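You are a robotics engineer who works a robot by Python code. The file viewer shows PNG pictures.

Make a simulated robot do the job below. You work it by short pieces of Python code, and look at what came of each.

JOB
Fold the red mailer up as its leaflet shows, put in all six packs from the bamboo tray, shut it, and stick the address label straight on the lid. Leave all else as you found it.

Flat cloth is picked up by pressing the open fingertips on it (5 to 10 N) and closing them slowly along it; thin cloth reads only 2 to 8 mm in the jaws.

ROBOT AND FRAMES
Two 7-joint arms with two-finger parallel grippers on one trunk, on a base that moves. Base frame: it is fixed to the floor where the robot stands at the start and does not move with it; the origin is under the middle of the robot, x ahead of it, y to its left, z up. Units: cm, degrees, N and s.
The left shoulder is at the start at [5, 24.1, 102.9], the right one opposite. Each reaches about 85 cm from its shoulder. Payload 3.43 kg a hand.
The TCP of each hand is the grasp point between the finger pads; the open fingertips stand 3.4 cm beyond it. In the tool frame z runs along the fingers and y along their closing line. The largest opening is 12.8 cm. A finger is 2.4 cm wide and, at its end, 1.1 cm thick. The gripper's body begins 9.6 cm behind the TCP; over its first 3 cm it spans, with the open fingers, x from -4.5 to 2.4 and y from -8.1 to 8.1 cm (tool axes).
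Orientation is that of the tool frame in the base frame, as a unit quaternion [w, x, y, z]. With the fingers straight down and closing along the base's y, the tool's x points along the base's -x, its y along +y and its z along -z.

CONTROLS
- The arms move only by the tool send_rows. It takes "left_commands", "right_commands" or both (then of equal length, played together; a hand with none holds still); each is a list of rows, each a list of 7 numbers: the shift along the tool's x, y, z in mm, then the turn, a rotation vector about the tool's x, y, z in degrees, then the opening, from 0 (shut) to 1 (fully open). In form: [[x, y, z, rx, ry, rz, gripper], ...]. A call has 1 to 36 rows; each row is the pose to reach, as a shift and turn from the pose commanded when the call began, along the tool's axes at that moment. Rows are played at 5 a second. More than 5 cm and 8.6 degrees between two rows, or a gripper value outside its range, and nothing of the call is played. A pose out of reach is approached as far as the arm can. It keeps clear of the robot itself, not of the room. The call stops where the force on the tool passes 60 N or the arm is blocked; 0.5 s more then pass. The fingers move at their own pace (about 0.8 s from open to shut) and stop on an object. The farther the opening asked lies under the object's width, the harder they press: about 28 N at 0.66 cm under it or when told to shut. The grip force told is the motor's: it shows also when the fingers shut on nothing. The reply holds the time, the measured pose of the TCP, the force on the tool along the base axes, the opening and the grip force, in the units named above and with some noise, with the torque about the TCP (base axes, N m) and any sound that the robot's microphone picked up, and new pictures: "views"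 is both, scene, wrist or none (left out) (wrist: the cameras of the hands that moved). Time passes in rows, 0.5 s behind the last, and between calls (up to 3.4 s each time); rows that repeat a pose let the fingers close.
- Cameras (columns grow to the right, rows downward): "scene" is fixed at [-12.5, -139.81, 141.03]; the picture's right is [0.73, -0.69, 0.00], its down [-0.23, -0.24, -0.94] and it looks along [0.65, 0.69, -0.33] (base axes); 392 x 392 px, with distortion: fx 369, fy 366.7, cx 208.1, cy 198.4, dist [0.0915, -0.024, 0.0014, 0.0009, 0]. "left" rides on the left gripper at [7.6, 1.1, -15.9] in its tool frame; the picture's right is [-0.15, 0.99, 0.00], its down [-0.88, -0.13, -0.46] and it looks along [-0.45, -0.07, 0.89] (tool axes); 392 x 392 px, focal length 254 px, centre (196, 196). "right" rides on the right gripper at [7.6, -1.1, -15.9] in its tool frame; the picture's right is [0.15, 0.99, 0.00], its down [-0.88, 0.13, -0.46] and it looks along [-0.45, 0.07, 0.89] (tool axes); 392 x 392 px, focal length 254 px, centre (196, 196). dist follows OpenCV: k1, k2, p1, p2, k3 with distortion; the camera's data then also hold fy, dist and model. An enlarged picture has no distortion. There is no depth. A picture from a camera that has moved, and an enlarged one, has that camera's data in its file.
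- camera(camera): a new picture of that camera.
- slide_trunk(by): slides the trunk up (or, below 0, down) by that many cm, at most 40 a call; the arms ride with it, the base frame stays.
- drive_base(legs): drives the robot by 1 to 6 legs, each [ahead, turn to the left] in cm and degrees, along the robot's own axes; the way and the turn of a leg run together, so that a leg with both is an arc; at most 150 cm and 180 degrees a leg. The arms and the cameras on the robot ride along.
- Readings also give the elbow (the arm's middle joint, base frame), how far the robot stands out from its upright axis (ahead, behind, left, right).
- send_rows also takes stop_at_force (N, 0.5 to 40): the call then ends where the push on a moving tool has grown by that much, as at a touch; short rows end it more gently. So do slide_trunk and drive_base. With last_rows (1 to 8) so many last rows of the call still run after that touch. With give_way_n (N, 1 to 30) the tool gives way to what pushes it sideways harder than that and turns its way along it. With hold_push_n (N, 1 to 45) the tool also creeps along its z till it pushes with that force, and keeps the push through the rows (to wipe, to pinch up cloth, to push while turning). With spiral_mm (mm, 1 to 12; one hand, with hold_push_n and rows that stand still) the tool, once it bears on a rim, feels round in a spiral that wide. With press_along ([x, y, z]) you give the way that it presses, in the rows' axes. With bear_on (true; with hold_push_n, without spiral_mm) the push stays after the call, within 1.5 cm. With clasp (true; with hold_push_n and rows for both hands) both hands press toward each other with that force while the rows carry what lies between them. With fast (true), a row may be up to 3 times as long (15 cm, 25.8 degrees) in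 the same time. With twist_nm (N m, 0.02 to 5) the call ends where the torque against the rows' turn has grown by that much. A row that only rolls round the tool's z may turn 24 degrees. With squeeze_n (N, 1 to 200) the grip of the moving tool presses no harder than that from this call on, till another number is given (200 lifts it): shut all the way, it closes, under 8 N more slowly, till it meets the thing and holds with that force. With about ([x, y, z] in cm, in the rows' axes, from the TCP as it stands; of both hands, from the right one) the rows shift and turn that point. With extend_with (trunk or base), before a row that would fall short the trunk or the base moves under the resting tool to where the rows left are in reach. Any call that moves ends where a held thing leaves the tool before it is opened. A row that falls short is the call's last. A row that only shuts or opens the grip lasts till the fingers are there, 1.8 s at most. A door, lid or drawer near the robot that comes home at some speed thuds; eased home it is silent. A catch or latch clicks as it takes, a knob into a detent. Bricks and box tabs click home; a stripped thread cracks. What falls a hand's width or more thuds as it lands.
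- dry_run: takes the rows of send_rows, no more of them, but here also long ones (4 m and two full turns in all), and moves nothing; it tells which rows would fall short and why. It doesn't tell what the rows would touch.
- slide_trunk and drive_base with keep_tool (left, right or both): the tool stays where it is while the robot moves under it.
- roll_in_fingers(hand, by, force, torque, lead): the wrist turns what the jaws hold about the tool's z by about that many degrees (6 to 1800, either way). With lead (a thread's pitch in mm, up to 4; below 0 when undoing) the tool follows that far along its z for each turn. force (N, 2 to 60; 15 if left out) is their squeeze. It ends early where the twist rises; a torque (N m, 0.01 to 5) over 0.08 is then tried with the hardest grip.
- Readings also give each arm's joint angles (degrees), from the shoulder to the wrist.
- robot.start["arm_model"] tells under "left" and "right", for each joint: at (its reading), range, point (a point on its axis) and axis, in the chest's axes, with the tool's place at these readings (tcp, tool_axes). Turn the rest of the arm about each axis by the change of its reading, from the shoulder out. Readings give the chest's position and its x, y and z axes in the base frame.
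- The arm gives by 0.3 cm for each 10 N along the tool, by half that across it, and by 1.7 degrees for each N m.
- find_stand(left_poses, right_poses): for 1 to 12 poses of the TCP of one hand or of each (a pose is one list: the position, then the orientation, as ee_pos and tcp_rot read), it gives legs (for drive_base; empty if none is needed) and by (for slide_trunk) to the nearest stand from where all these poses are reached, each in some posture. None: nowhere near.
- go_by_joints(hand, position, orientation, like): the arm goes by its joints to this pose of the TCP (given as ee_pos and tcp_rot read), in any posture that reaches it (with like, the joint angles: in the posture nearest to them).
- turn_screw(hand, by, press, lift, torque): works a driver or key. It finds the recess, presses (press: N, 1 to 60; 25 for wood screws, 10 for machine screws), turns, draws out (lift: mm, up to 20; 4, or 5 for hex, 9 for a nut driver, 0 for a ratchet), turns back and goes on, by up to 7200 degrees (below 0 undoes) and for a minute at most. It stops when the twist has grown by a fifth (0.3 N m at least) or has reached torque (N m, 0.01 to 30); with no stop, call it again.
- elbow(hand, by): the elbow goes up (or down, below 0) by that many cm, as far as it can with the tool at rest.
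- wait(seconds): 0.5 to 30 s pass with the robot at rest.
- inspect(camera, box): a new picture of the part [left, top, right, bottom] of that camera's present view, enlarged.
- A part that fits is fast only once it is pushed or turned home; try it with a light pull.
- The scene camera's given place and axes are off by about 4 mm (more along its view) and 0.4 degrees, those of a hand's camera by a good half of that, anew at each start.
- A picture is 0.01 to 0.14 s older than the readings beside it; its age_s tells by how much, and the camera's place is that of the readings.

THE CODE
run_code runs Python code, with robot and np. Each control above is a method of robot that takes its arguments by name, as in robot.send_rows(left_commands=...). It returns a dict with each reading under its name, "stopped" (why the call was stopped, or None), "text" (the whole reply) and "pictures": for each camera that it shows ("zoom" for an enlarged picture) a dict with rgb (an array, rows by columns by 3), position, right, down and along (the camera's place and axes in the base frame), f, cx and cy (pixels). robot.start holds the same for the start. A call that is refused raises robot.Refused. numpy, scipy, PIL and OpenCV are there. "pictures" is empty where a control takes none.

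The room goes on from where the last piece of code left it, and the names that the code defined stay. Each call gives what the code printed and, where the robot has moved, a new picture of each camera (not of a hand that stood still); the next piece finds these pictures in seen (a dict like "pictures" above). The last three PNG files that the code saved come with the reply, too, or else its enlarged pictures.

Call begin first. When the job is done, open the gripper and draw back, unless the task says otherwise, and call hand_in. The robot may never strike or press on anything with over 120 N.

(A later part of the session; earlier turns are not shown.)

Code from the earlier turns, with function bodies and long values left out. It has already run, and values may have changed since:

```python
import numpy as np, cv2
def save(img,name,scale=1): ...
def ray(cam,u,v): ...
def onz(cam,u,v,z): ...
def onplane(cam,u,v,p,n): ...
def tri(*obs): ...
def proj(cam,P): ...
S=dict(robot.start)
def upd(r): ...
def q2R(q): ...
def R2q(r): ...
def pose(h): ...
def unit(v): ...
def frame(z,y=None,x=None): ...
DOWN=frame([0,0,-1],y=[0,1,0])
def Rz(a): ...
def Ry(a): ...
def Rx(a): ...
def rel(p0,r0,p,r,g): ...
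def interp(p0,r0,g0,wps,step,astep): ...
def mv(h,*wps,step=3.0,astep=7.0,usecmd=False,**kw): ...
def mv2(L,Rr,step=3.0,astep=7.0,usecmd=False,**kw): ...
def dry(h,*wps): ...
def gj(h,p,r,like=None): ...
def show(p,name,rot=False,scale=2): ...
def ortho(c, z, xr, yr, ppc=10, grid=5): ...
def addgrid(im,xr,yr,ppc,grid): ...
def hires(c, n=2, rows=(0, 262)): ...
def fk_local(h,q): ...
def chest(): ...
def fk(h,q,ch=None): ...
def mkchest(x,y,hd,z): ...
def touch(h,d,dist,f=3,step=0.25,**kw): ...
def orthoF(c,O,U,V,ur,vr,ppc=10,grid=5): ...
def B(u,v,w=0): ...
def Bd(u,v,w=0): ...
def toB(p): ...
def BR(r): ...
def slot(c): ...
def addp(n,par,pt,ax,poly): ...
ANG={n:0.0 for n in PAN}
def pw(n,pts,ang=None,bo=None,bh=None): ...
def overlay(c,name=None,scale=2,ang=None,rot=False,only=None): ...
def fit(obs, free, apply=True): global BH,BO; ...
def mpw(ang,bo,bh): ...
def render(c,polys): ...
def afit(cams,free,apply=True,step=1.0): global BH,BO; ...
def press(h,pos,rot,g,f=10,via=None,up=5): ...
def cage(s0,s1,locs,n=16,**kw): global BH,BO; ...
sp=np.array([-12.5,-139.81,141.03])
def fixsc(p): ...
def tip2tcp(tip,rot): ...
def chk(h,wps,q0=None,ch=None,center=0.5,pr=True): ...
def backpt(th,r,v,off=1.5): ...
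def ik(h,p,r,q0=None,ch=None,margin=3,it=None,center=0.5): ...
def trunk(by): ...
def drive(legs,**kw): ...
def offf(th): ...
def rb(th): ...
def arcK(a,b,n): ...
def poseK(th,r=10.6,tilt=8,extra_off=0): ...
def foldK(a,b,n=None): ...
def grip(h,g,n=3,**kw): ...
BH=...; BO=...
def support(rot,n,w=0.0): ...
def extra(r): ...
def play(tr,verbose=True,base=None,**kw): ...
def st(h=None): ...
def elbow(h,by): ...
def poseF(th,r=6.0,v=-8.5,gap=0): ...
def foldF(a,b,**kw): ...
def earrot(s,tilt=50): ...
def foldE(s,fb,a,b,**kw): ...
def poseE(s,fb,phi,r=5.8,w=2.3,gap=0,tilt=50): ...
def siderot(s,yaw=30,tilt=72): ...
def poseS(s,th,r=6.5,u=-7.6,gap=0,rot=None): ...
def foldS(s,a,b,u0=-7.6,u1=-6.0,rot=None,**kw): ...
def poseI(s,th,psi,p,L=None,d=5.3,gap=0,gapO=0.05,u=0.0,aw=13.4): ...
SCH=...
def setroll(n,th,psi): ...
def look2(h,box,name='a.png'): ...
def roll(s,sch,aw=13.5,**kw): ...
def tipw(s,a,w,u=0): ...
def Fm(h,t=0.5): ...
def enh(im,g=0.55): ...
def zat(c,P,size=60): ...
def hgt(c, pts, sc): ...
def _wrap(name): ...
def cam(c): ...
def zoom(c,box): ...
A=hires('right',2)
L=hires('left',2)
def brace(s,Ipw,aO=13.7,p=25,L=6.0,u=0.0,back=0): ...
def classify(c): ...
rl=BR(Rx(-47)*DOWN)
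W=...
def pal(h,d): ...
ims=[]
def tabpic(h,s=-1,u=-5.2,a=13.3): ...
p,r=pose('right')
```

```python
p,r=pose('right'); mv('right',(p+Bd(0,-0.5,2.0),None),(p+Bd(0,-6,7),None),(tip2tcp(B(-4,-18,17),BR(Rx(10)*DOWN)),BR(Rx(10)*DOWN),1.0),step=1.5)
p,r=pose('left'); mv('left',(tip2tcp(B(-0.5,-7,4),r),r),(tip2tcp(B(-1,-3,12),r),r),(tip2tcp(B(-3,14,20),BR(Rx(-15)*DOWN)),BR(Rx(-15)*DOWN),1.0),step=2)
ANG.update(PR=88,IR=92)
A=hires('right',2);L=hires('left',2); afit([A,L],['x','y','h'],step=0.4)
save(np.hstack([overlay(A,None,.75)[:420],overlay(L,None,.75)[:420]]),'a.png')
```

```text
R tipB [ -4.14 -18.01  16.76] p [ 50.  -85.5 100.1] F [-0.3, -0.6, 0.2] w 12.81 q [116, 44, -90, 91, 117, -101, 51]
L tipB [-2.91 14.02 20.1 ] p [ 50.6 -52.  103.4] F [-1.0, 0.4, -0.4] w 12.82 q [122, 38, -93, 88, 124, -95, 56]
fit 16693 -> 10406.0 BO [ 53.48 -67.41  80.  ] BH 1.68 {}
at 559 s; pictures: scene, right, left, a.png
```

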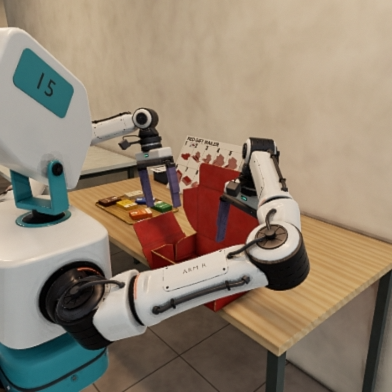

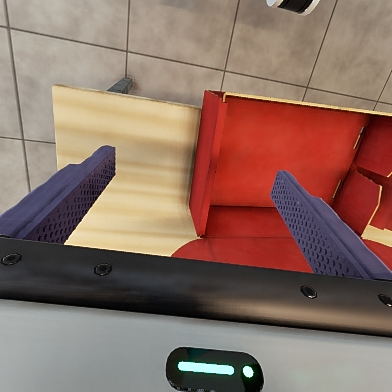

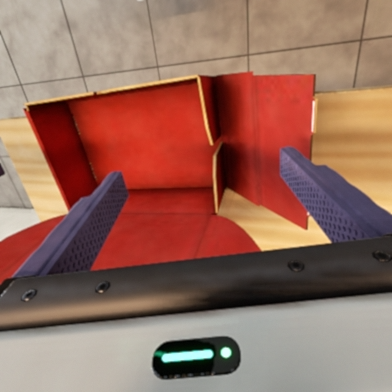

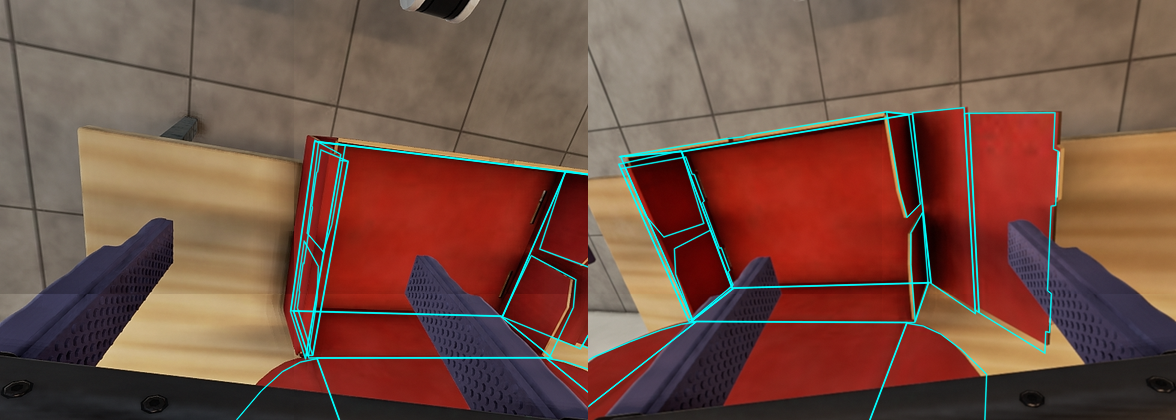

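```python
RHo=BR(Ry(-6)*DOWN)
press('right',tip2tcp(B(0.3,-4.7,0.45),RHo),RHo,0.62,20,via=[(tip2tcp(B(-1.5,-4.7,15),RHo),RHo,0.62),(None,None,None,2)],up=4)
w0=poseI(1,45,0,45,8.5,gap=1.5)
mv('left',(w0[0]+[-2,2,14],w0[1],w0[2]),(w0[0]+[0,1.5,2],w0[1]),w0,step=2.5)
r=mv('left',*[poseI(1,t,0,45,8.5) for t in (50,60,70,80,90)],*[poseI(1,90,*x) for x in SCH[1:3]],step=1.2,astep=4,stop_at_force=12); print(Fm('left'))
if not r['stopped']:
    r=mv('left',*[poseI(1,90,*x) for x in SCH[3:5]],step=0.8,astep=4,stop_at_force=12); print(Fm('left'),S['right_force'])
if not r['stopped']:
    r=roll(1,SCH[5:8],squeeze_n=30); print(Fm('left'),S['left_finger_force'])
setroll('L',90,90); look2('left',[120,180,240,300])
```

```text
R tipB [ 0.4  -4.6   1.21] p [ 53.6 -72.   84.6] F [-0.2, 0.1, 0.5] w 8.01 q [105, 20, -100, 91, 98, -82, 67]
STOPPED stopped in row 6 (right hand): the force on the tool changed by as much as was asked; the commanded pose now l
R tipB [ 0.18 -4.64  0.41] p [ 53.4 -72.   83.8] F [0.9, 0.1, 0.3] w 8.01 q [104, 20, -101, 92, 98, -82, 67]
R tipB [ 0.19 -4.61  0.38] p [ 53.4 -72.   83.8] F [0.2, -1.8, 21.1] w 7.96 q [104, 20, -101, 92, 97, -82, 67]
L tipB [ 0.06 28.63  5.37] p [ 52.6 -36.4  87.8] F [-0.5, 0.1, 0.0] w 8.48 q [94, 71, -93, 87, 135, -78, 14]
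L tipB [-0.07 13.89 11.04] p [ 52.9 -51.1  93.4] F [-0.2, 1.9, 0.0] w 8.47 q [103, 58, -94, 97, 132, -66, 37]
[0.1 1.  0.9]
L tipB [-0.  11.4  9.1] p [ 53.1 -53.7  91.6] F [0.1, 2.3, 1.7] w 8.01 q [102, 53, -95, 98, 129, -64, 41]
[0.9 1.3 2.1] [-0.5, -1.5, 20.7]
L tipB [-0.03 10.78  7.94] p [ 53.1 -55.2  91. ] F [0.2, -0.4, 2.7] w 6.48 q [111, 42, -101, 96, 119, -72, 54]
[ 0.2 -1.2  2. ] 1.2
at 581 s; pictures: scene, right, left, a.png, b.png
```

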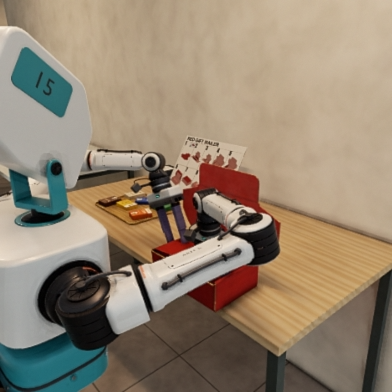

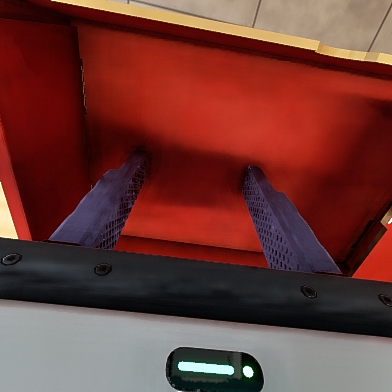

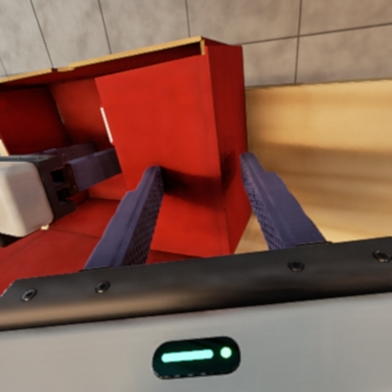

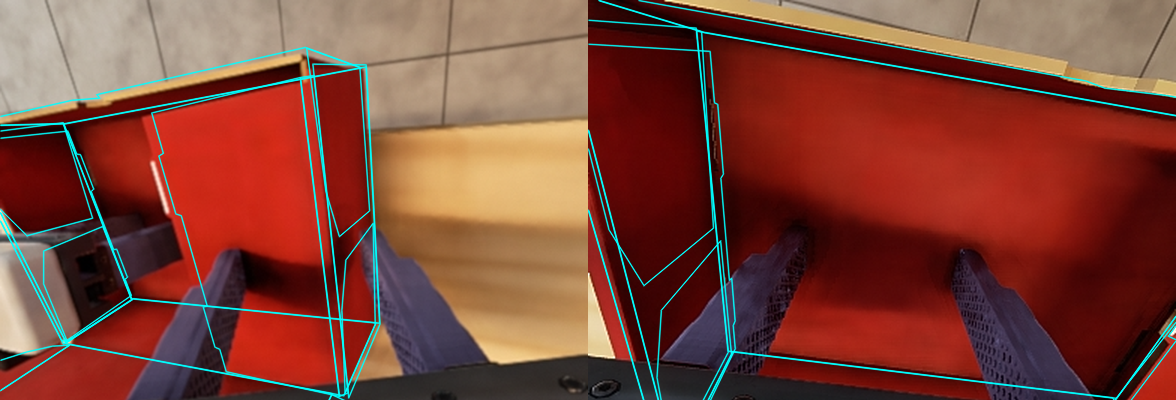

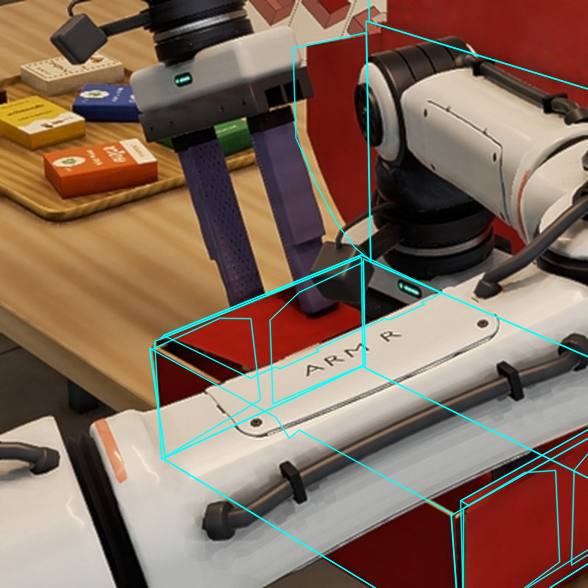

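```python
BO=BO+Bd(0,-0.2,0)
r=roll(1,SCH[8:11]); print(Fm('left'),S['left_finger_force'])
if not r['stopped']:
    r=roll(1,SCH[11:14]); print(Fm('left'),S['left_finger_force'])
rot=BR(DOWN)
if not r['stopped']:
    r=mv('left',(tipw(1,11.9,2.2),rot,3.8/12.8,3),(tipw(1,11.9,0.9),rot,None,3),step=0.5,stop_at_force=12); print(Fm('left'))
if not r['stopped']:
    r=mv('left',(tipw(1,12.3,0.9),rot,2.9/12.8,3)); print(Fm('left'),S['left_finger_force'])
    r=mv('left',(tipw(1,12.85,0.9),rot,0.0,4),(None,None,None,4)); print(Fm('left'),S['left_finger_force'])
    mv('left',(tipw(1,13.1,1.0),BR(DOWN),1.7/12.8,4)); print(Fm('left'),S['left_finger_force'])
setroll('L',90,180); show(enh(zat('right',B(4.6,12.6,0.3),70)['rgb']),'a.png',scale=1.2)
```

```text
L tipB [ 0.01 11.15  6.21] p [ 53.2 -56.4  89.6] F [0.2, -0.7, 2.6] w 5.21 q [115, 25, -107, 89, 114, -83, 62]
[ 1.2 -0.8  2. ] 0.0
L tipB [ 0.05 11.61  4.27] p [ 53.2 -56.   87.7] F [0.4, -1.3, 2.2] w 3.58 q [114, 24, -108, 89, 112, -83, 63]
[ 1.2 -1.6  3.2] 0.5
L tipB [ 0.04 11.71  0.85] p [ 53.2 -55.9  84.2] F [-1.1, -4.5, 5.3] w 3.85 q [112, 25, -111, 91, 110, -78, 64]
[ 0.7 -4.7  4. ]
L tipB [-0.06 12.04  0.99] p [ 53.1 -55.5  84.4] F [0.2, -12.2, -0.6] w 3.18 q [112, 26, -111, 92, 110, -78, 63]
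[  1.  -12.5   0.2] 6.5
L tipB [ 0.04 13.15  0.99] p [ 53.2 -54.5  84.4] F [-0.8, -6.8, 4.6] w 0.87 q [112, 26, -111, 92, 110, -80, 62]
[-0.2 -7.1  4.4] 27.9
>> heard: click, click
L tipB [ 0.04 13.38  0.78] p [ 53.1 -54.3  84.2] F [0.1, -0.2, 0.2] w 1.68 q [112, 26, -111, 92, 109, -80, 63]
[ 0.7 -0.1 -0.2] 0.4
at 594 s; pictures: scene, right, left, a.png
```

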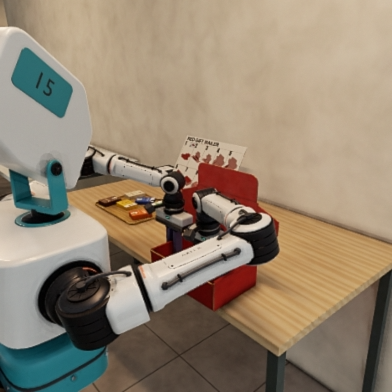

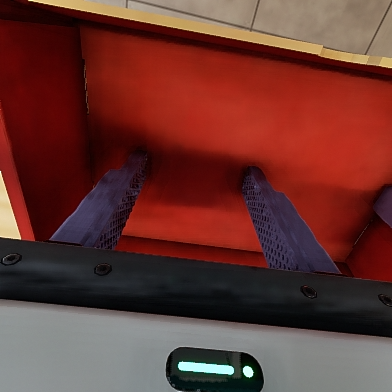

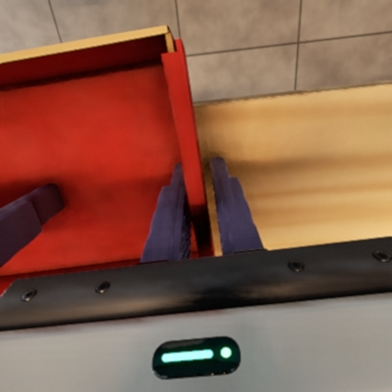

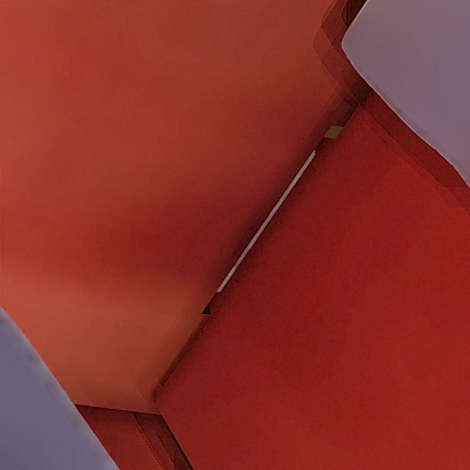

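```python
ANG.update(PL=90,IL=90,SL=90,eFL=90,eKL=90,F=86)
p,r=pose('right'); mv('right',(p+[0,0,2.5],None),(p+[-2,0,13],None),([42,-88,102],DOWN,1.0))
mv('left',(tipw(1,13.1,4),BR(DOWN),2.4/12.8),step=1)
grip('left',0.0,6,squeeze_n=12)
p,r=pose('left'); loc=toB(p); rl=Rz(-BH)*r
B0,H0=BO.copy(),BH; B1,H1=np.array([61.5,-47,80.]),-1.0
W=[]
for s in np.linspace(0,1,21)[1:]:
    o=B0+(B1-B0)*s;h=H0+(H1-H0)*s; W.append((o+Rz(h).apply(loc)+[0,0,0.15],Rz(h)*rl))
r=mv('left',*W,step=1.5,stop_at_force=12)
if not r['stopped']:
    BO,BH=B1.copy(),H1
    grip('left',0.3,3); p,r=pose('left'); mv('left',(p+[0,0,8],None),(p+[-6,10,17],None,1.0))
```

```text
R tipB [-11.85 -20.42  17.48] p [ 42.2 -88.4 100.9] F [0.5, -0.2, 1.0] w 12.78 q [122, 50, -89, 107, 119, -108, 61]
L tipB [-0.37 13.27  4.2 ] p [ 52.7 -54.4  87.6] F [-0.5, -0.3, -0.3] w 2.38 q [114, 27, -108, 92, 112, -83, 63]
L tipB [-0.36 13.25  4.18] p [ 52.7 -54.4  87.6] F [-0.2, 0.1, 0.1] w 0.91 q [114, 27, -108, 92, 112, -83, 62]
L tipB [ 9.09 33.53  4.18] p [ 61.6 -33.8  87.6] F [0.3, -0.4, 1.0] w 0.91 q [111, 41, -112, 69, 107, -89, 25]
L tipB [-0.15 13.18  4.19] p [ 61.6 -33.8  87.6] F [-0.2, -0.7, 0.4] w 3.81 q [111, 41, -112, 69, 107, -89, 25]
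L tipB [-6.4  22.84 21.39] p [ 55.5 -24.  104.8] F [0.1, 0.4, 0.4] w 12.79 q [130, 48, -109, 60, 107, -112, 12]
at 614 s; pictures: scene, right, left
```

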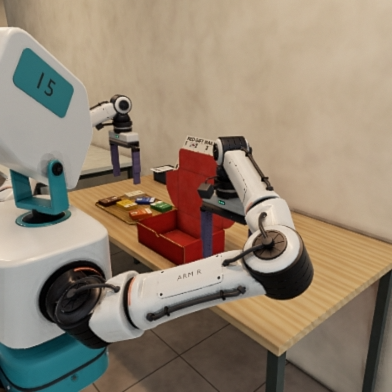

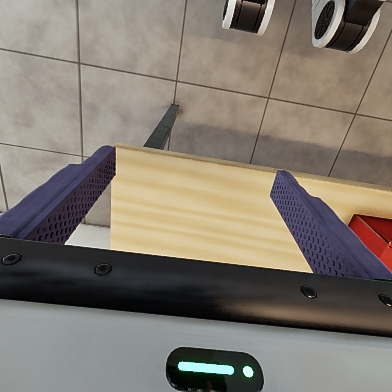

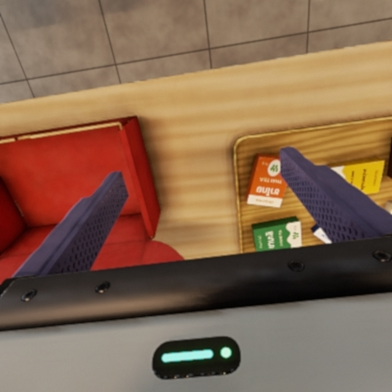

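```python
def RB(f,l,z):
    x,y,h=S['robot x, y, heading']; return np.array([x,y,0])+Rz(h).apply([f,l,z])
def tuck(z=102,f=33):
    h=S['robot x, y, heading'][2]
    return mv2([(RB(f,22,z),Rz(h)*DOWN)],[(RB(f,-22,z),Rz(h)*DOWN)])
def goto(x,y,h):
    x0,y0,h0=S['robot x, y, heading']; d=np.hypot(x-x0,y-y0); a=np.degrees(np.arctan2(y-y0,x-x0))
    w=lambda t:(t+180)%360-180
    if abs(w(a-h0))>90: a=w(a+180); d=-d
    drive([[0,w(a-h0)],[d,0],[0,w(h-a)]])
tuck()
trunk(4)
goto(22,-36,0)
st()
mv('left',([64,-3,104],Ry(-5)*DOWN,1.0))
T1=hires('left',3); save(ortho(T1,83,(56,92),(-22,20),22,2),'a.png')
```

```text
L tipB [-23.     3.29  18.36] p [ 38.6 -43.3 101.8] F [0.8, 0.3, 0.1] w 12.79 q [140, 53, -104, 115, 128, -102, 63]
R tipB [-23.21 -40.9   18.56] p [ 37.6 -87.5 102. ] F [-0.7, -0.8, 0.9] w 12.78 q [126, 52, -86, 115, 125, -108, 69]
 [4.83, -65.32, 106.67] [-24.1, 16.1]
 [22.31, -37.06, 0.1] [22.15, -36.7, 106.74]
L tipB [-6.6  32.85 22.59] p [ 55.5 -14.  106. ] F [0.1, -0.3, 0.8] w 12.79 q [140, 53, -104, 114, 128, -102, 62]
R tipB [ -5.92 -11.43  22.6 ] p [ 55.4 -58.3 106. ] F [-0.2, 0.1, 0.6] w 12.78 q [126, 52, -87, 114, 125, -108, 69]
L tipB [ 2.1  44.12 20.3 ] p [ 64.1  -2.9 103.7] F [-0.3, 0.3, -0.5] w 12.79 q [135, 62, -108, 102, 111, -104, 39]
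at 633 s; pictures: scene, right, left, a.png
```

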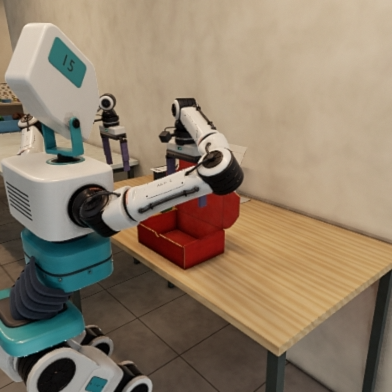

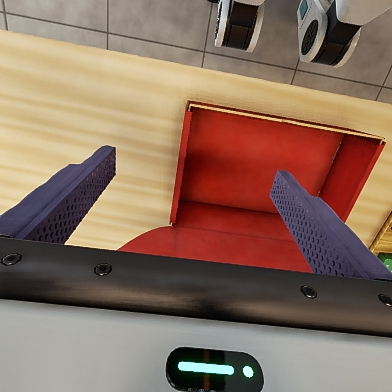

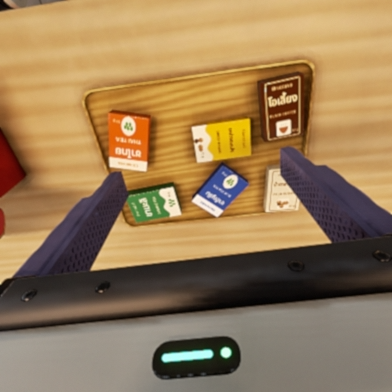

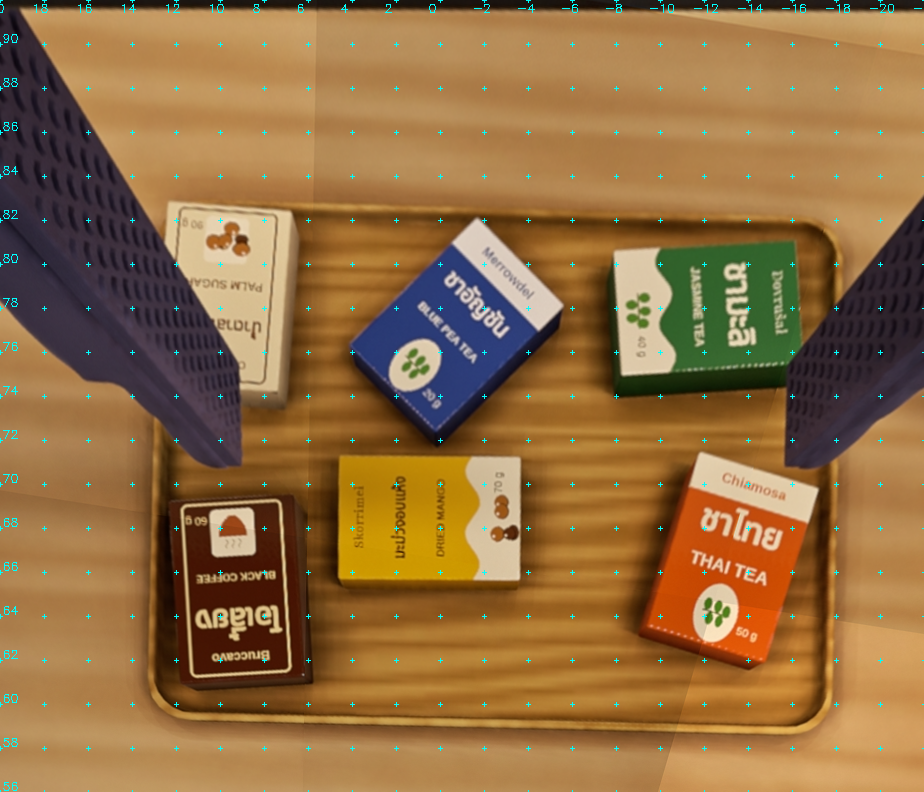

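```python
mv('left',([72,-3,100],Ry(3)*DOWN,1.0))
T2=hires('left',3)
mv('left',([66,7,100],Rx(-12)*Ry(-5)*DOWN,1.0))
T3=hires('left',3)
PK={'orange':(66.6,-13.2),'green':(77.8,-12.1),'blue':(77.2,-0.7),'yellow':(68.5,0.5),'brown':(65.2,9.3),'sugar':(78.5,9.6)}
def ncc(a,b):
    a=a.astype(float).mean(2);b=b.astype(float).mean(2);a-=cv2.GaussianBlur(a,(0,0),6);b-=cv2.GaussianBlur(b,(0,0),6)
    return (a*b).sum()/np.sqrt((a*a).sum()*(b*b).sum())
for n,(x,y) in PK.items():
    out=[]
    for c1,c2 in((T1,T2),(T1,T3),(T2,T3)):
        zs=np.arange(81.5,85,0.05); sc=[ncc(ortho(c1,z,(x-2.2,x+2.2),(y-2.2,y+2.2),12,0),ortho(c2,z,(x-2.2,x+2.2),(y-2.2,y+2.2),12,0)) for z in zs]
        out.append((round(zs[np.argmax(sc)],2),round(max(sc),2)))
    print(n,[(float(a),float(b)) for a,b in out])
save(ortho(T2,83,(56,92),(-22,20),22,2),'a.png')
show(zoom('scene',[92,178,182,268]),'b.png')
```

```text
L tipB [ 9.61 44.1  16.86] p [ 72.   -3.1 100.3] F [-0.3, 0.5, -0.1] w 12.79 q [124, 48, -112, 78, 112, -102, 28]
L tipB [ 3.79 53.25 16.62] p [65.9  6.9 99.9] F [0.2, -0.1, 0.3] w 12.79 q [128, 74, -107, 87, 110, -101, 17]
orange [(82.1, 0.55), (82.1, 0.77), (82.45, 0.85)]
green [(82.25, 0.68), (82.1, 0.34), (82.4, 0.35)]
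blue [(81.9, 0.68), (81.9, 0.94), (82.2, 0.98)]
yellow [(82.0, 0.72), (81.95, 0.63), (82.25, 0.91)]
brown [(82.5, 0.79), (82.55, 0.71), (82.75, 0.95)]
sugar [(81.5, 0.15), (82.15, 0.54), (82.35, 0.2)]
at 636 s; pictures: scene, left, a.png, b.png
```

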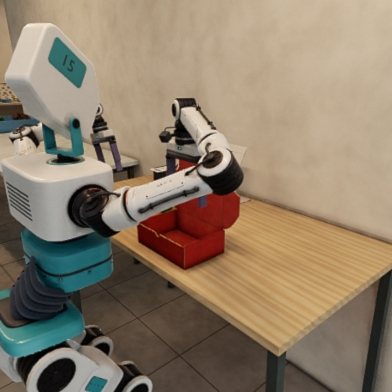

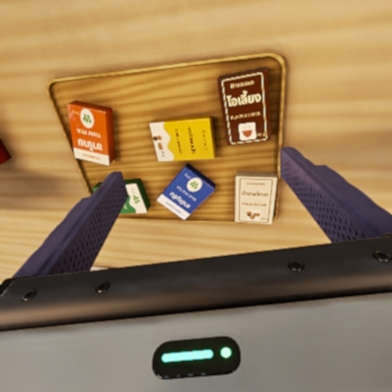

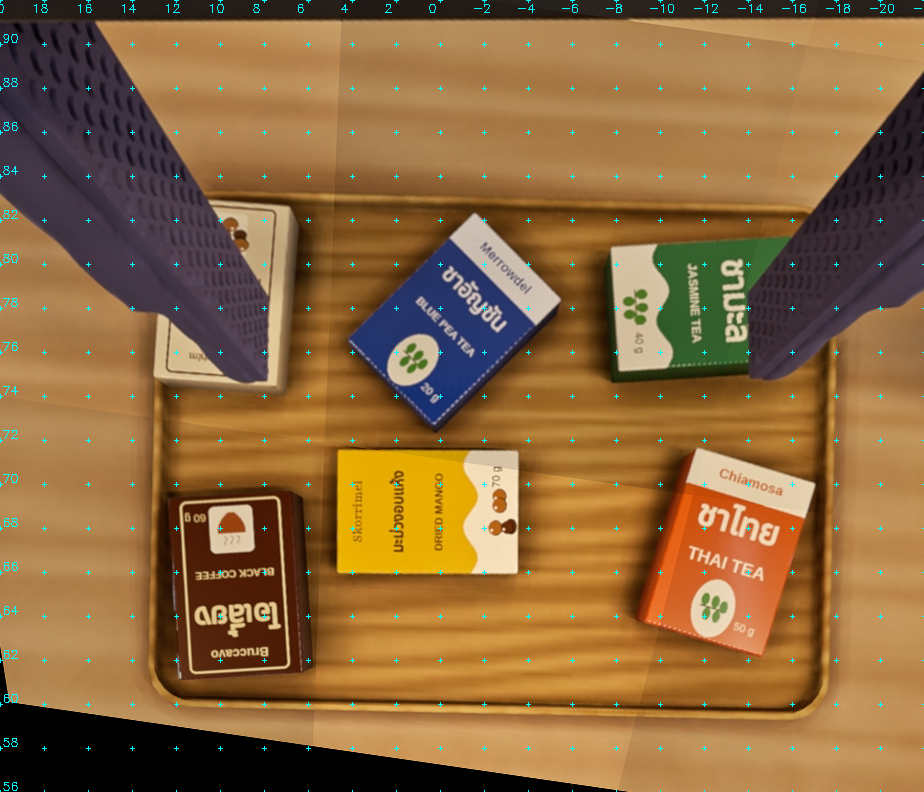

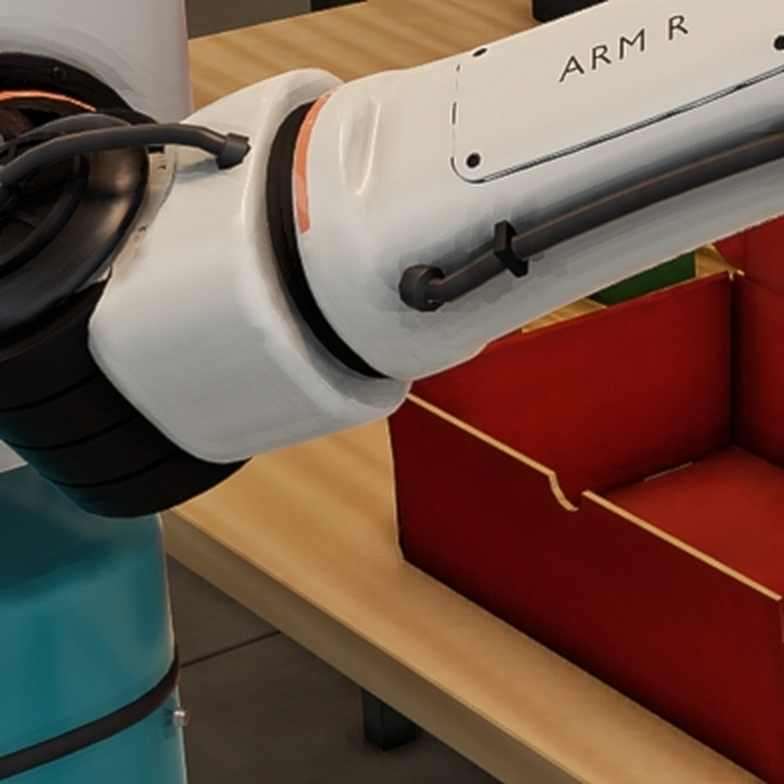

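```python
def o2w(c,px,z): 
    P=np.array([92-px[1]/22,20-px[0]/22,83.]); o=np.array(c['position']); return o+(P-o)*(z-o[2])/(P[2]-o[2])
CR={'blue':(T2,82.05,[(474,213),(560,298),(435,427),(349,343)]),'yellow':(T2,82.1,[(518,451),(518,573),(337,573),(338,449)]),
'orange':(T2,82.3,[(696,448),(815,484),(763,655),(645,621)]),'brown':(T2,82.6,[(168,492),(292,489),(302,672),(177,679)]),
'green':(T1,82.3,[(795,241),(803,363),(621,374),(613,250)]),'sugar':(T1,82.25,[(168,201),(292,209),(277,393),(154,385)])}
PG={}
for n,(c,z,px) in CR.items():
    P=np.array([o2w(c,p,z) for p in px]); l=(P[0]-P[3]+P[1]-P[2])/2; w=(P[0]-P[1]+P[3]-P[2])/2
    yaw=(np.degrees(np.arctan2(l[1],l[0]))+90)%180-90
    PG[n]=dict(c=P.mean(0),yaw=yaw,w=np.linalg.norm(w),l=np.linalg.norm(l)); print(n,P.mean(0),round(yaw,1),round(PG[n]['l'],2),round(PG[n]['w'],2))
A=hires('right',2); afit([A],['x','y','h'],step=0.4)
mv('right',([52,-80,104],DOWN))
def above(n,yaw=None,op=7.3):
    g=PG[n]; rot=Rz(g['yaw'] if yaw is None else yaw)*DOWN
    mv('left',([*g['c'][:2],93],rot,op/12.8),([*g['c'][:2],87.3],rot),(None,None,None,2)); return rot
above('orange'); show(cam('left'),'a.png',scale=1.5)
```

```text
blue [77.79 -0.62 82.05] -44.0 8.41 5.64
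yellow [68.85  0.62 82.1 ] 89.7 8.42 5.74
orange [ 66.95 -13.4   82.3 ] -16.7 8.33 5.73
brown [65.51  9.46 82.6 ] 2.9 8.52 5.73
green [ 78.49 -12.38  82.3 ] -86.9 8.45 5.71
sugar [78.99 10.12 82.25] -4.5 8.56 5.74
fit 3329 -> 2095.0 BO [ 61.44 -46.77  80.  ] BH -0.95 {}
>> right hand out of reach, approached as far as the arm can: row 7 (row 7: joint 1, 6 at its end (1 is at the shoulder); short by 1.0 cm and 0.0 degrees)
R tipB [ -8.49 -29.8   20.79] p [ 52.5 -76.4 104.2] F [-0.4, 0.2, -0.7] w 12.78 q [169, 78, -134, 114, 118, -115, 36]
L tipB [ 4.85 33.42  3.91] p [ 66.8 -13.4  87.3] F [-0.3, 0.5, -0.4] w 7.72 q [114, 48, -113, 106, 104, -81, 37]
at 640 s; pictures: scene, right, left, a.png
```

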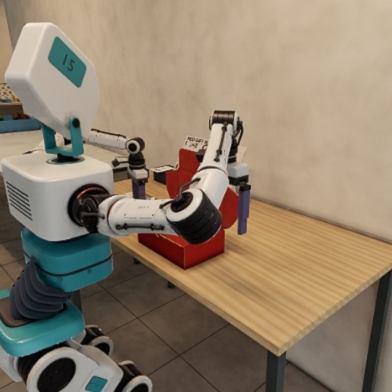

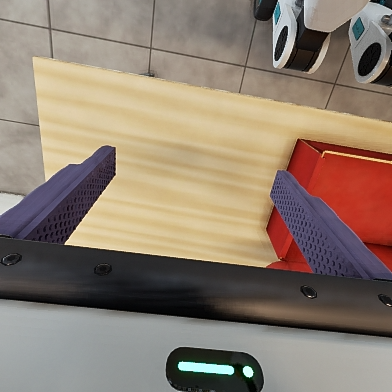

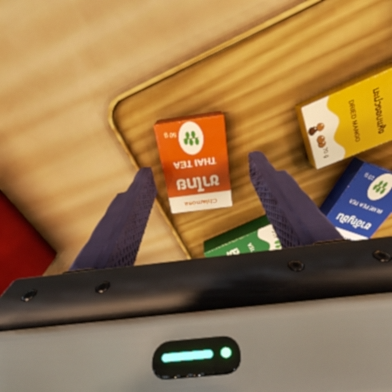

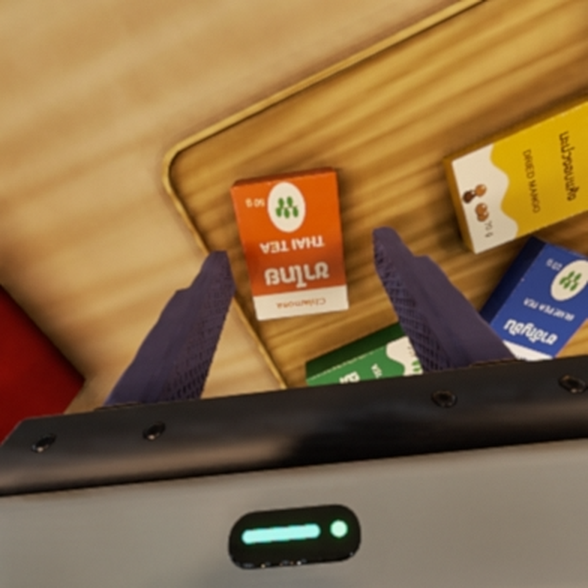

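```python
c=cam('left'); P=np.array([onz(c,u/1.5,v/1.5,82.3) for u,v in [(232,186),(337,168),(349,309),(257,320)]]); print(P.mean(0))
def pick(n,ztip=81.1,dxy=(0,0)):
    g=PG[n]; p,rot=pose('left')
    mv('left',([g['c'][0]+dxy[0],g['c'][1]+dxy[1],86.5],rot),(None,None,None,3))
    r=mv('left',([g['c'][0]+dxy[0],g['c'][1]+dxy[1],ztip+3.4],rot),step=0.3,stop_at_force=3)
    if r['stopped']: p,_=pose('left'); mv('left',(p+[0,0,0.2],None))
    grip('left',0.0,6,squeeze_n=12)
    p,_=pose('left'); g['zg']=p[2]
    ok=5.0<S['left_width']<6.2
    if ok: mv('left',(p+[0,0,2],None),([p[0],p[1],96],None),step=2)
    return ok
print(pick('orange'))
```

```text
[ 66.97 -13.46  82.3 ]
L tipB [ 4.94 33.56  3.19] p [ 66.9 -13.3  86.6] F [-0.1, 1.1, -0.6] w 7.33 q [115, 48, -116, 106, 104, -80, 37]
L tipB [ 4.93 33.31  1.01] p [ 66.9 -13.6  84.4] F [0.0, -0.7, 0.0] w 7.33 q [112, 48, -116, 106, 102, -77, 37]
L tipB [ 4.92 33.31  1.  ] p [ 66.9 -13.6  84.4] F [-0.3, -0.4, 0.2] w 5.71 q [112, 48, -116, 106, 102, -77, 37]
L tipB [ 5.01 33.42 12.7 ] p [ 67.  -13.4  96.1] F [-0.4, -0.1, -0.9] w 5.71 q [122, 47, -109, 101, 112, -91, 34]
True
at 647 s; pictures: scene, left
```

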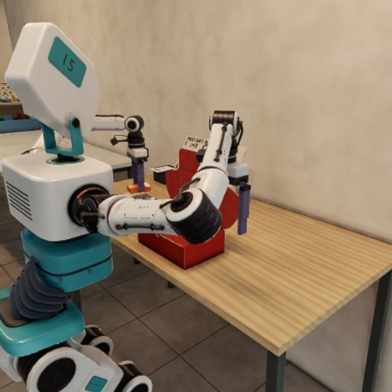

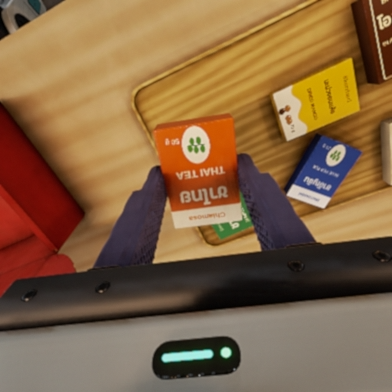

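```python
def place(v,zbase,u=1.0):
    rot=BR(DOWN); p,_=pose('left')
    r=mv('left',([min(p[0],64),min(p[1],-12),96],rot),(B(u,18,16),rot),(B(u,v,16),rot),step=2.5)
    if r['stopped']: return False
    r=mv('left',(B(u,v,zbase+3.4+1.8),rot),(None,None,None,2),step=2)
    r=mv('left',(B(u,v,zbase+3.4-0.2),rot),step=0.25,stop_at_force=2.5)
    w=S['left_width']; print('set at tip w',toB(pose('left')[0])[2]-3.4)
    mv('left',(None,None,(w+0.9)/12.8,4))
    p,_=pose('left'); mv('left',(p+[0,0,3],None),(B(u-1,v,16),None),step=1.5)
    return True
place(-7.3,0.3)
```

```text
>> left hand out of reach, approached as far as the arm can: row 20 (row 20: the arm would meet the robot's body; short by 0.4 cm and 0.0 degrees)
L tipB [ 0.95 -4.63 12.47] p [ 62.3 -51.4  95.9] F [0.5, 0.4, -0.9] w 5.71 q [118, -15, -101, 64, 123, -86, 75]
at 652 s; pictures: scene, left
```

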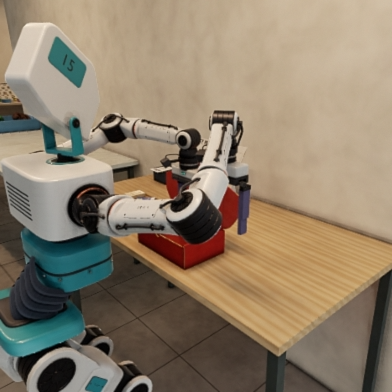

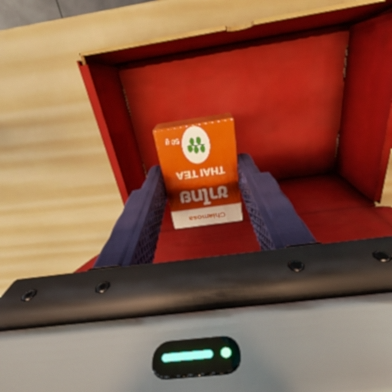

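```python
drive([[0,-12]]); st()
def place(v,zbase,u=1.0,direct=False):
    rot=BR(DOWN); p,_=pose('left')
    W=[] if direct else [([min(p[0],64),min(p[1],-12),96],rot),(B(u,18,16),rot)]
    r=mv('left',*W,(B(u,v,16),rot),step=2.5)
    if r['stopped']: return False
    r=mv('left',(B(u,v,zbase+3.4+1.8),rot),(None,None,None,2),step=2)
    if r['stopped']: return False
    r=mv('left',(B(u,v,zbase+3.4-0.2),rot),step=0.25,stop_at_force=2.5)
    w=S['left_width']; print('set at tip w',toB(pose('left')[0])[2]-3.4)
    mv('left',(None,None,(w+0.9)/12.8,4))
    p,_=pose('left'); mv('left',(p+[0,0,3],None),(B(u-1,v,16),None),step=1.5)
    return True
place(-7.3,0.3,direct=True)
```

```text
[21.71, -36.88, -12.0] [22.17, -36.67, 106.74]
L tipB [ -2.65 -12.65  12.47] p [ 58.6 -59.4  95.9] F [0.3, -0.1, -1.0] w 5.71 q [118, -15, -101, 65, 123, -86, 75]
R tipB [-17.35 -35.32  20.94] p [ 43.5 -81.8 104.3] F [1.1, -0.6, 0.5] w 12.78 q [169, 78, -134, 114, 118, -115, 36]
L tipB [ 0.84 -7.3  12.65] p [ 62.2 -54.1  96. ] F [-0.4, -0.2, -1.6] w 5.71 q [119, -5, -103, 72, 122, -85, 84]
L tipB [ 0.95 -7.31  2.02] p [ 62.3 -54.1  85.4] F [0.6, 0.7, -0.8] w 5.71 q [110, -6, -111, 77, 116, -74, 87]
STOPPED stopped in row 7 (left hand): the force on the tool changed by as much as was asked; the commanded pose now li
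L tipB [ 1.16 -7.29  0.93] p [ 62.5 -54.1  84.3] F [0.1, 0.7, 0.1] w 5.71 q [110, -6, -112, 78, 116, -72, 86]
set at tip w 0.9299999999999984
L tipB [ 0.98 -7.39  0.98] p [ 62.3 -54.2  84.4] F [0.3, 0.0, -0.6] w 6.62 q [110, -6, -112, 78, 116, -72, 87]
L tipB [-0.03 -7.1  12.63] p [ 61.3 -53.9  96. ] F [0.2, -1.1, 0.7] w 6.62 q [120, -4, -103, 75, 123, -84, 85]
at 661 s; pictures: scene, right, left
```

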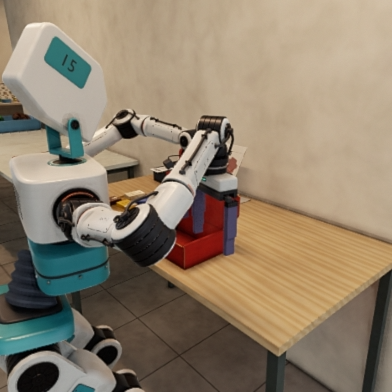

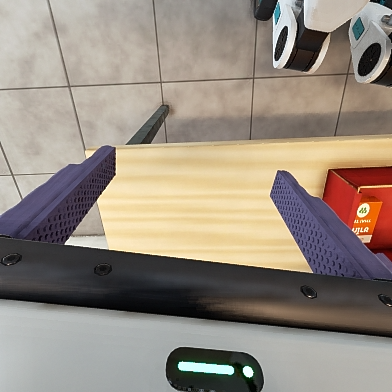

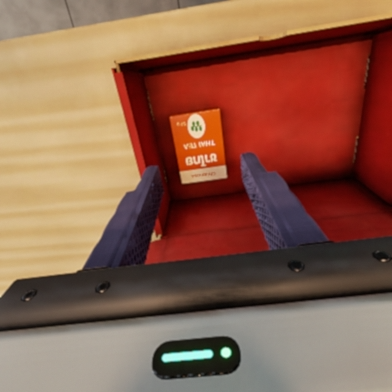

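```python
def fetch(n,yaw=None,ztip=81.0):
    mv('left',(B(0,18,16),None,7.3/12.8),([64,-12,96],None),step=3)
    above(n,yaw); c=cam('left'); g=PG[n]
    im=c['rgb'].copy(); d=Rz(g['yaw']).apply([1,0,0])*g['l']/2; e=Rz(g['yaw']).apply([0,1,0])*g['w']/2
    uv=proj(c,[g['c']+d+e,g['c']+d-e,g['c']-d-e,g['c']-d+e]); cv2.polylines(im,[np.round(uv).astype(np.int32)],True,(0,255,255),1)
    return im
im=fetch('blue'); ok=pick('blue',80.9); print(ok)
if ok: place(0,0.3)
save(im[:270],'a.png')
```

```text
L tipB [ 2.14 34.63 12.59] p [ 64.2 -12.2  96. ] F [-0.6, -0.2, -1.0] w 7.32 q [132, 72, -112, 118, 110, -100, 57]
L tipB [15.88 46.68  3.86] p [78.1 -0.4 87.3] F [0.0, -0.2, -0.3] w 7.32 q [117, 68, -118, 84, 100, -88, -18]
L tipB [15.41 46.35  3.2 ] p [77.6 -0.7 86.6] F [1.5, -0.2, -0.8] w 7.32 q [116, 69, -118, 86, 99, -87, -17]
L tipB [15.48 46.52  0.87] p [77.7 -0.5 84.3] F [-0.7, -0.2, 0.3] w 7.32 q [115, 69, -121, 86, 99, -83, -17]
L tipB [15.47 46.52  0.87] p [77.7 -0.5 84.3] F [0.0, 0.6, -0.2] w 5.69 q [115, 69, -121, 86, 99, -83, -17]
L tipB [15.33 46.4  12.63] p [77.5 -0.6 96. ] F [0.2, 0.3, 0.3] w 5.69 q [126, 65, -116, 81, 103, -99, -19]
True
L tipB [ 1.39  0.   12.4 ] p [ 62.8 -46.8  95.8] F [0.5, 0.4, -0.9] w 5.7 q [121, 9, -105, 88, 122, -83, 85]
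L tipB [1.02 0.06 2.06] p [ 62.5 -46.7  85.5] F [0.1, 0.2, -0.2] w 5.7 q [114, 7, -113, 94, 114, -70, 89]
STOPPED stopped in row 8 (left hand): the force on the tool changed by as much as was asked; the commanded pose now li
L tipB [ 0.85 -0.07  0.71] p [ 62.3 -46.8  84.1] F [-0.6, 0.7, 0.5] w 5.7 q [112, 7, -114, 94, 112, -69, 90]
set at tip w 0.7099999999999995
L tipB [ 0.86 -0.07  0.72] p [ 62.3 -46.8  84.1] F [0.0, -0.2, -0.1] w 7.12 q [112, 7, -114, 94, 112, -69, 90]
L tipB [-0.01  0.03 12.75] p [ 61.4 -46.7  96.2] F [-0.6, -0.5, 0.1] w 6.56 q [122, 9, -104, 91, 122, -82, 87]
at 686 s; pictures: scene, left, a.png
```

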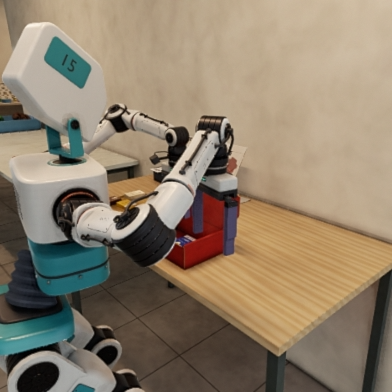

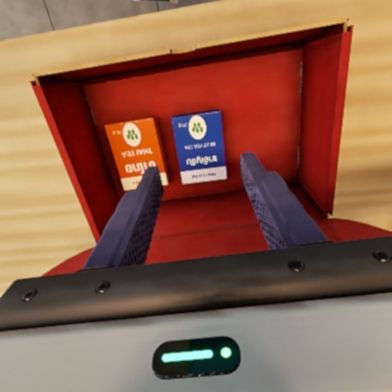

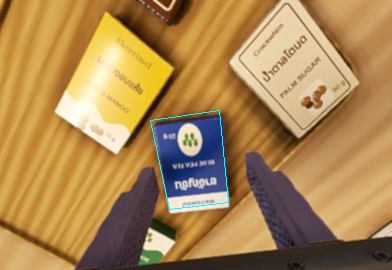

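```python
_st=st
def quiet(q):
    global st
    st=(lambda h=None:None) if q else _st
quiet(True)
im1=fetch('yellow',-90.3); ok=pick('yellow',80.9); print(ok,S['left_width'],PG['yellow']['zg'])
if ok: ok=place(7.3,0.3)
im2=cam('left')['rgb']
if ok:
    im3=fetch('green'); ok=pick('green',81.1); print(ok,S['left_width'],PG['green']['zg'])
    if ok: place(-7.3,2.3)
    save(np.hstack([im1[:270],im2[:270],im3[:270]]),'a.png')
quiet(False); st('left')
```

```text
True 5.76 84.35
STOPPED stopped in row 7 (left hand): the force on the tool changed by as much as was asked; the commanded pose now li
set at tip w 0.9499999999999944
True 5.67 84.37
STOPPED stopped in row 6 (left hand): the force on the tool changed by as much as was asked; the commanded pose now li
set at tip w 3.080000000000004
L tipB [ 0.   -7.25 12.68] p [ 61.3 -54.   96.1] F [-0.4, 0.1, 0.0] w 6.59 q [115, -4, -99, 74, 117, -88, 87]
at 739 s; pictures: scene, left, a.png
```

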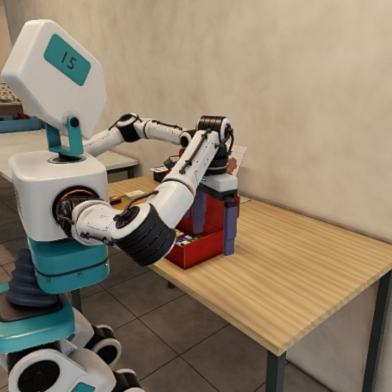

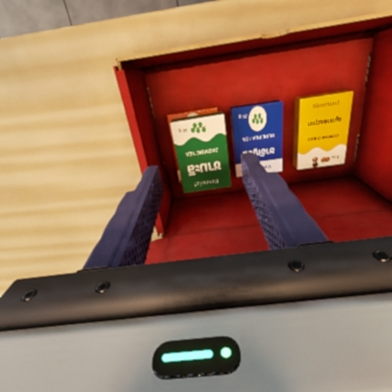

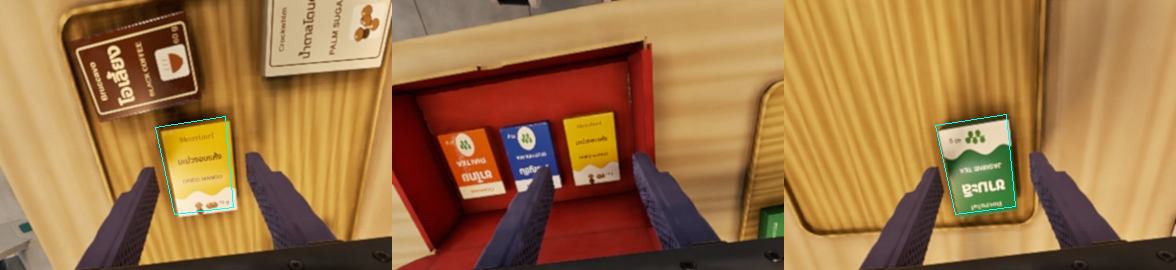

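```python
quiet(True)
im1=fetch('brown'); ok=pick('brown',81.3); print(ok,S['left_width'],PG['brown']['zg'])
if ok: ok=place(0,2.2)
im2=cam('left')['rgb']
if ok:
    im3=fetch('sugar'); ok=pick('sugar',81.2); print(ok,S['left_width'],PG['sugar']['zg'])
    if ok: place(7.3,2.2)
    save(np.hstack([im1[:270],im2[:270],im3[:270]]),'a.png')
quiet(False); st('left')
```

```text
True 5.71 84.67
STOPPED stopped in row 7 (left hand): the force on the tool changed by as much as was asked; the commanded pose now li
set at tip w 2.9400000000000035
STOPPED stopped in row 6 (left hand): the held thing left the tool; the commanded pose is now the measured one
True 3.79 84.95
set at tip w 2.1499999999999972
L tipB [-0.11  7.46 12.67] p [ 61.5 -39.3  96.1] F [-0.1, 0.4, 0.5] w 1.02 q [105, 24, -85, 104, 107, -97, 94]
at 788 s; pictures: scene, left, a.png
```

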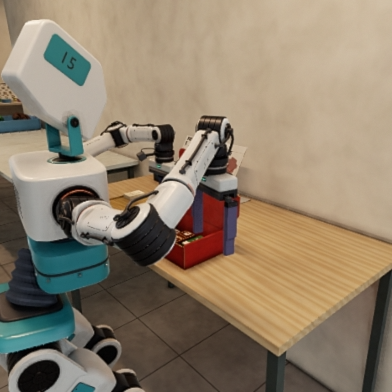

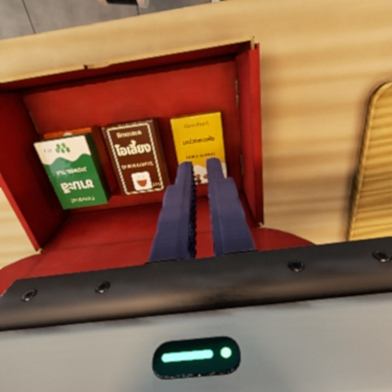

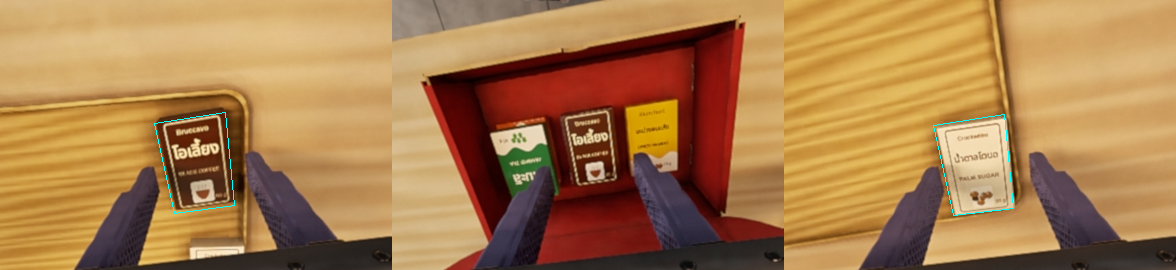

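```python
mv('left',(B(0,18,16),None,1.0),([64,-12,98],None),([72,8,100],Ry(0)*DOWN),step=3)
T4=hires('left',3); save(ortho(T4,82.25,(56,92),(-20,22),22,2),'a.png')
```

```text
L tipB [ 9.84 54.97 16.38] p [72.2  8.1 99.8] F [0.4, 0.2, 0.5] w 12.81 q [108, 79, -82, 83, 90, -116, 16]
at 792 s; pictures: scene, left, a.png
```

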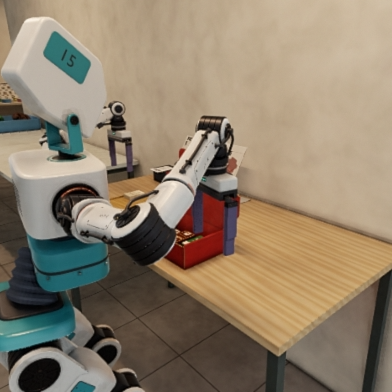

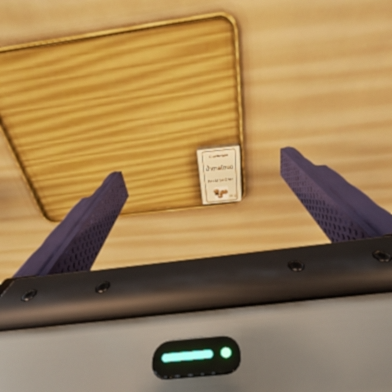

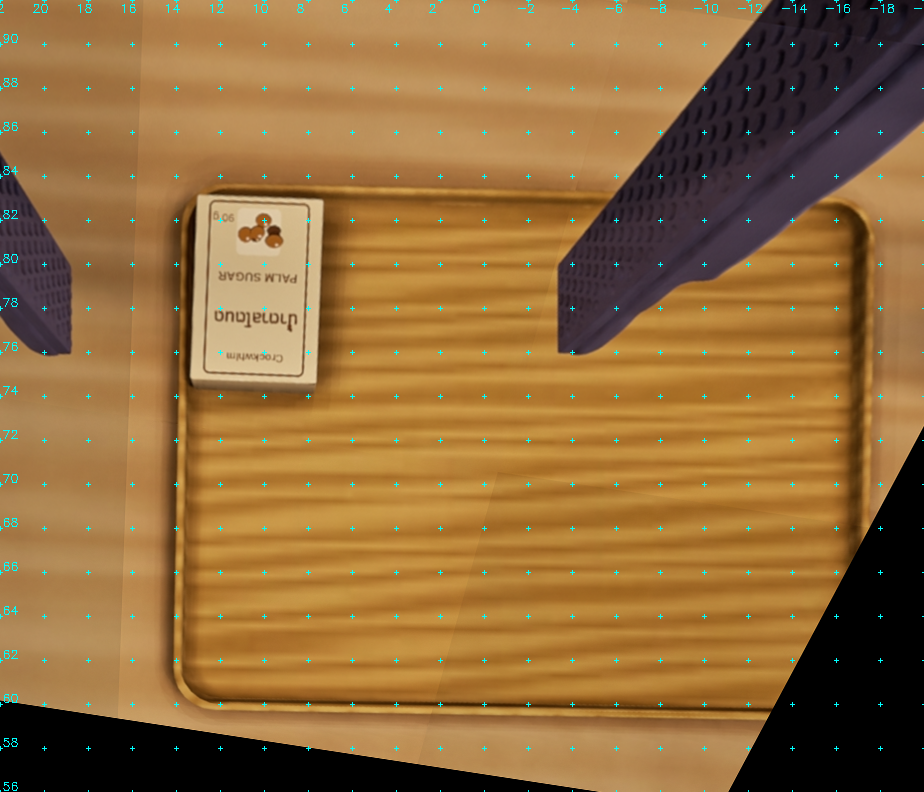

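```python
P=np.array([[92-v/22,22-u/22,82.25] for u,v in[(198,195),(323,199),(316,384),(191,379)]]); PG['sugar'].update(c=P.mean(0),yaw=-2.0); print(P.mean(0))
rot=above('sugar',op=7.0); g=PG['sugar']
mv('left',([*g['c'][:2],85.6],rot),(None,None,None,3))
touch('left',[0,0,-1],1.2,2.5,0.12)
p,_=pose('left'); print('tip z',p[2]-3.4); c=cam('left'); show(c,'a.png',scale=1.5)
```

```text
[78.85 10.32 82.25]
L tipB [16.39 57.37  3.83] p [78.8 10.3 87.2] F [-0.5, 0.4, -1.0] w 8.91 q [92, 73, -87, 68, 89, -94, 5]
L tipB [16.49 57.23  2.19] p [78.9 10.2 85.6] F [-0.1, 0.5, -0.3] w 7.01 q [90, 73, -88, 69, 89, -92, 5]
L tipB [16.42 57.41  1.04] p [78.8 10.4 84.4] F [-1.0, -0.3, -0.4] w 7.01 q [88, 74, -88, 68, 89, -90, 5]
tip z 81.03999999999999
at 797 s; pictures: scene, left, a.png
```

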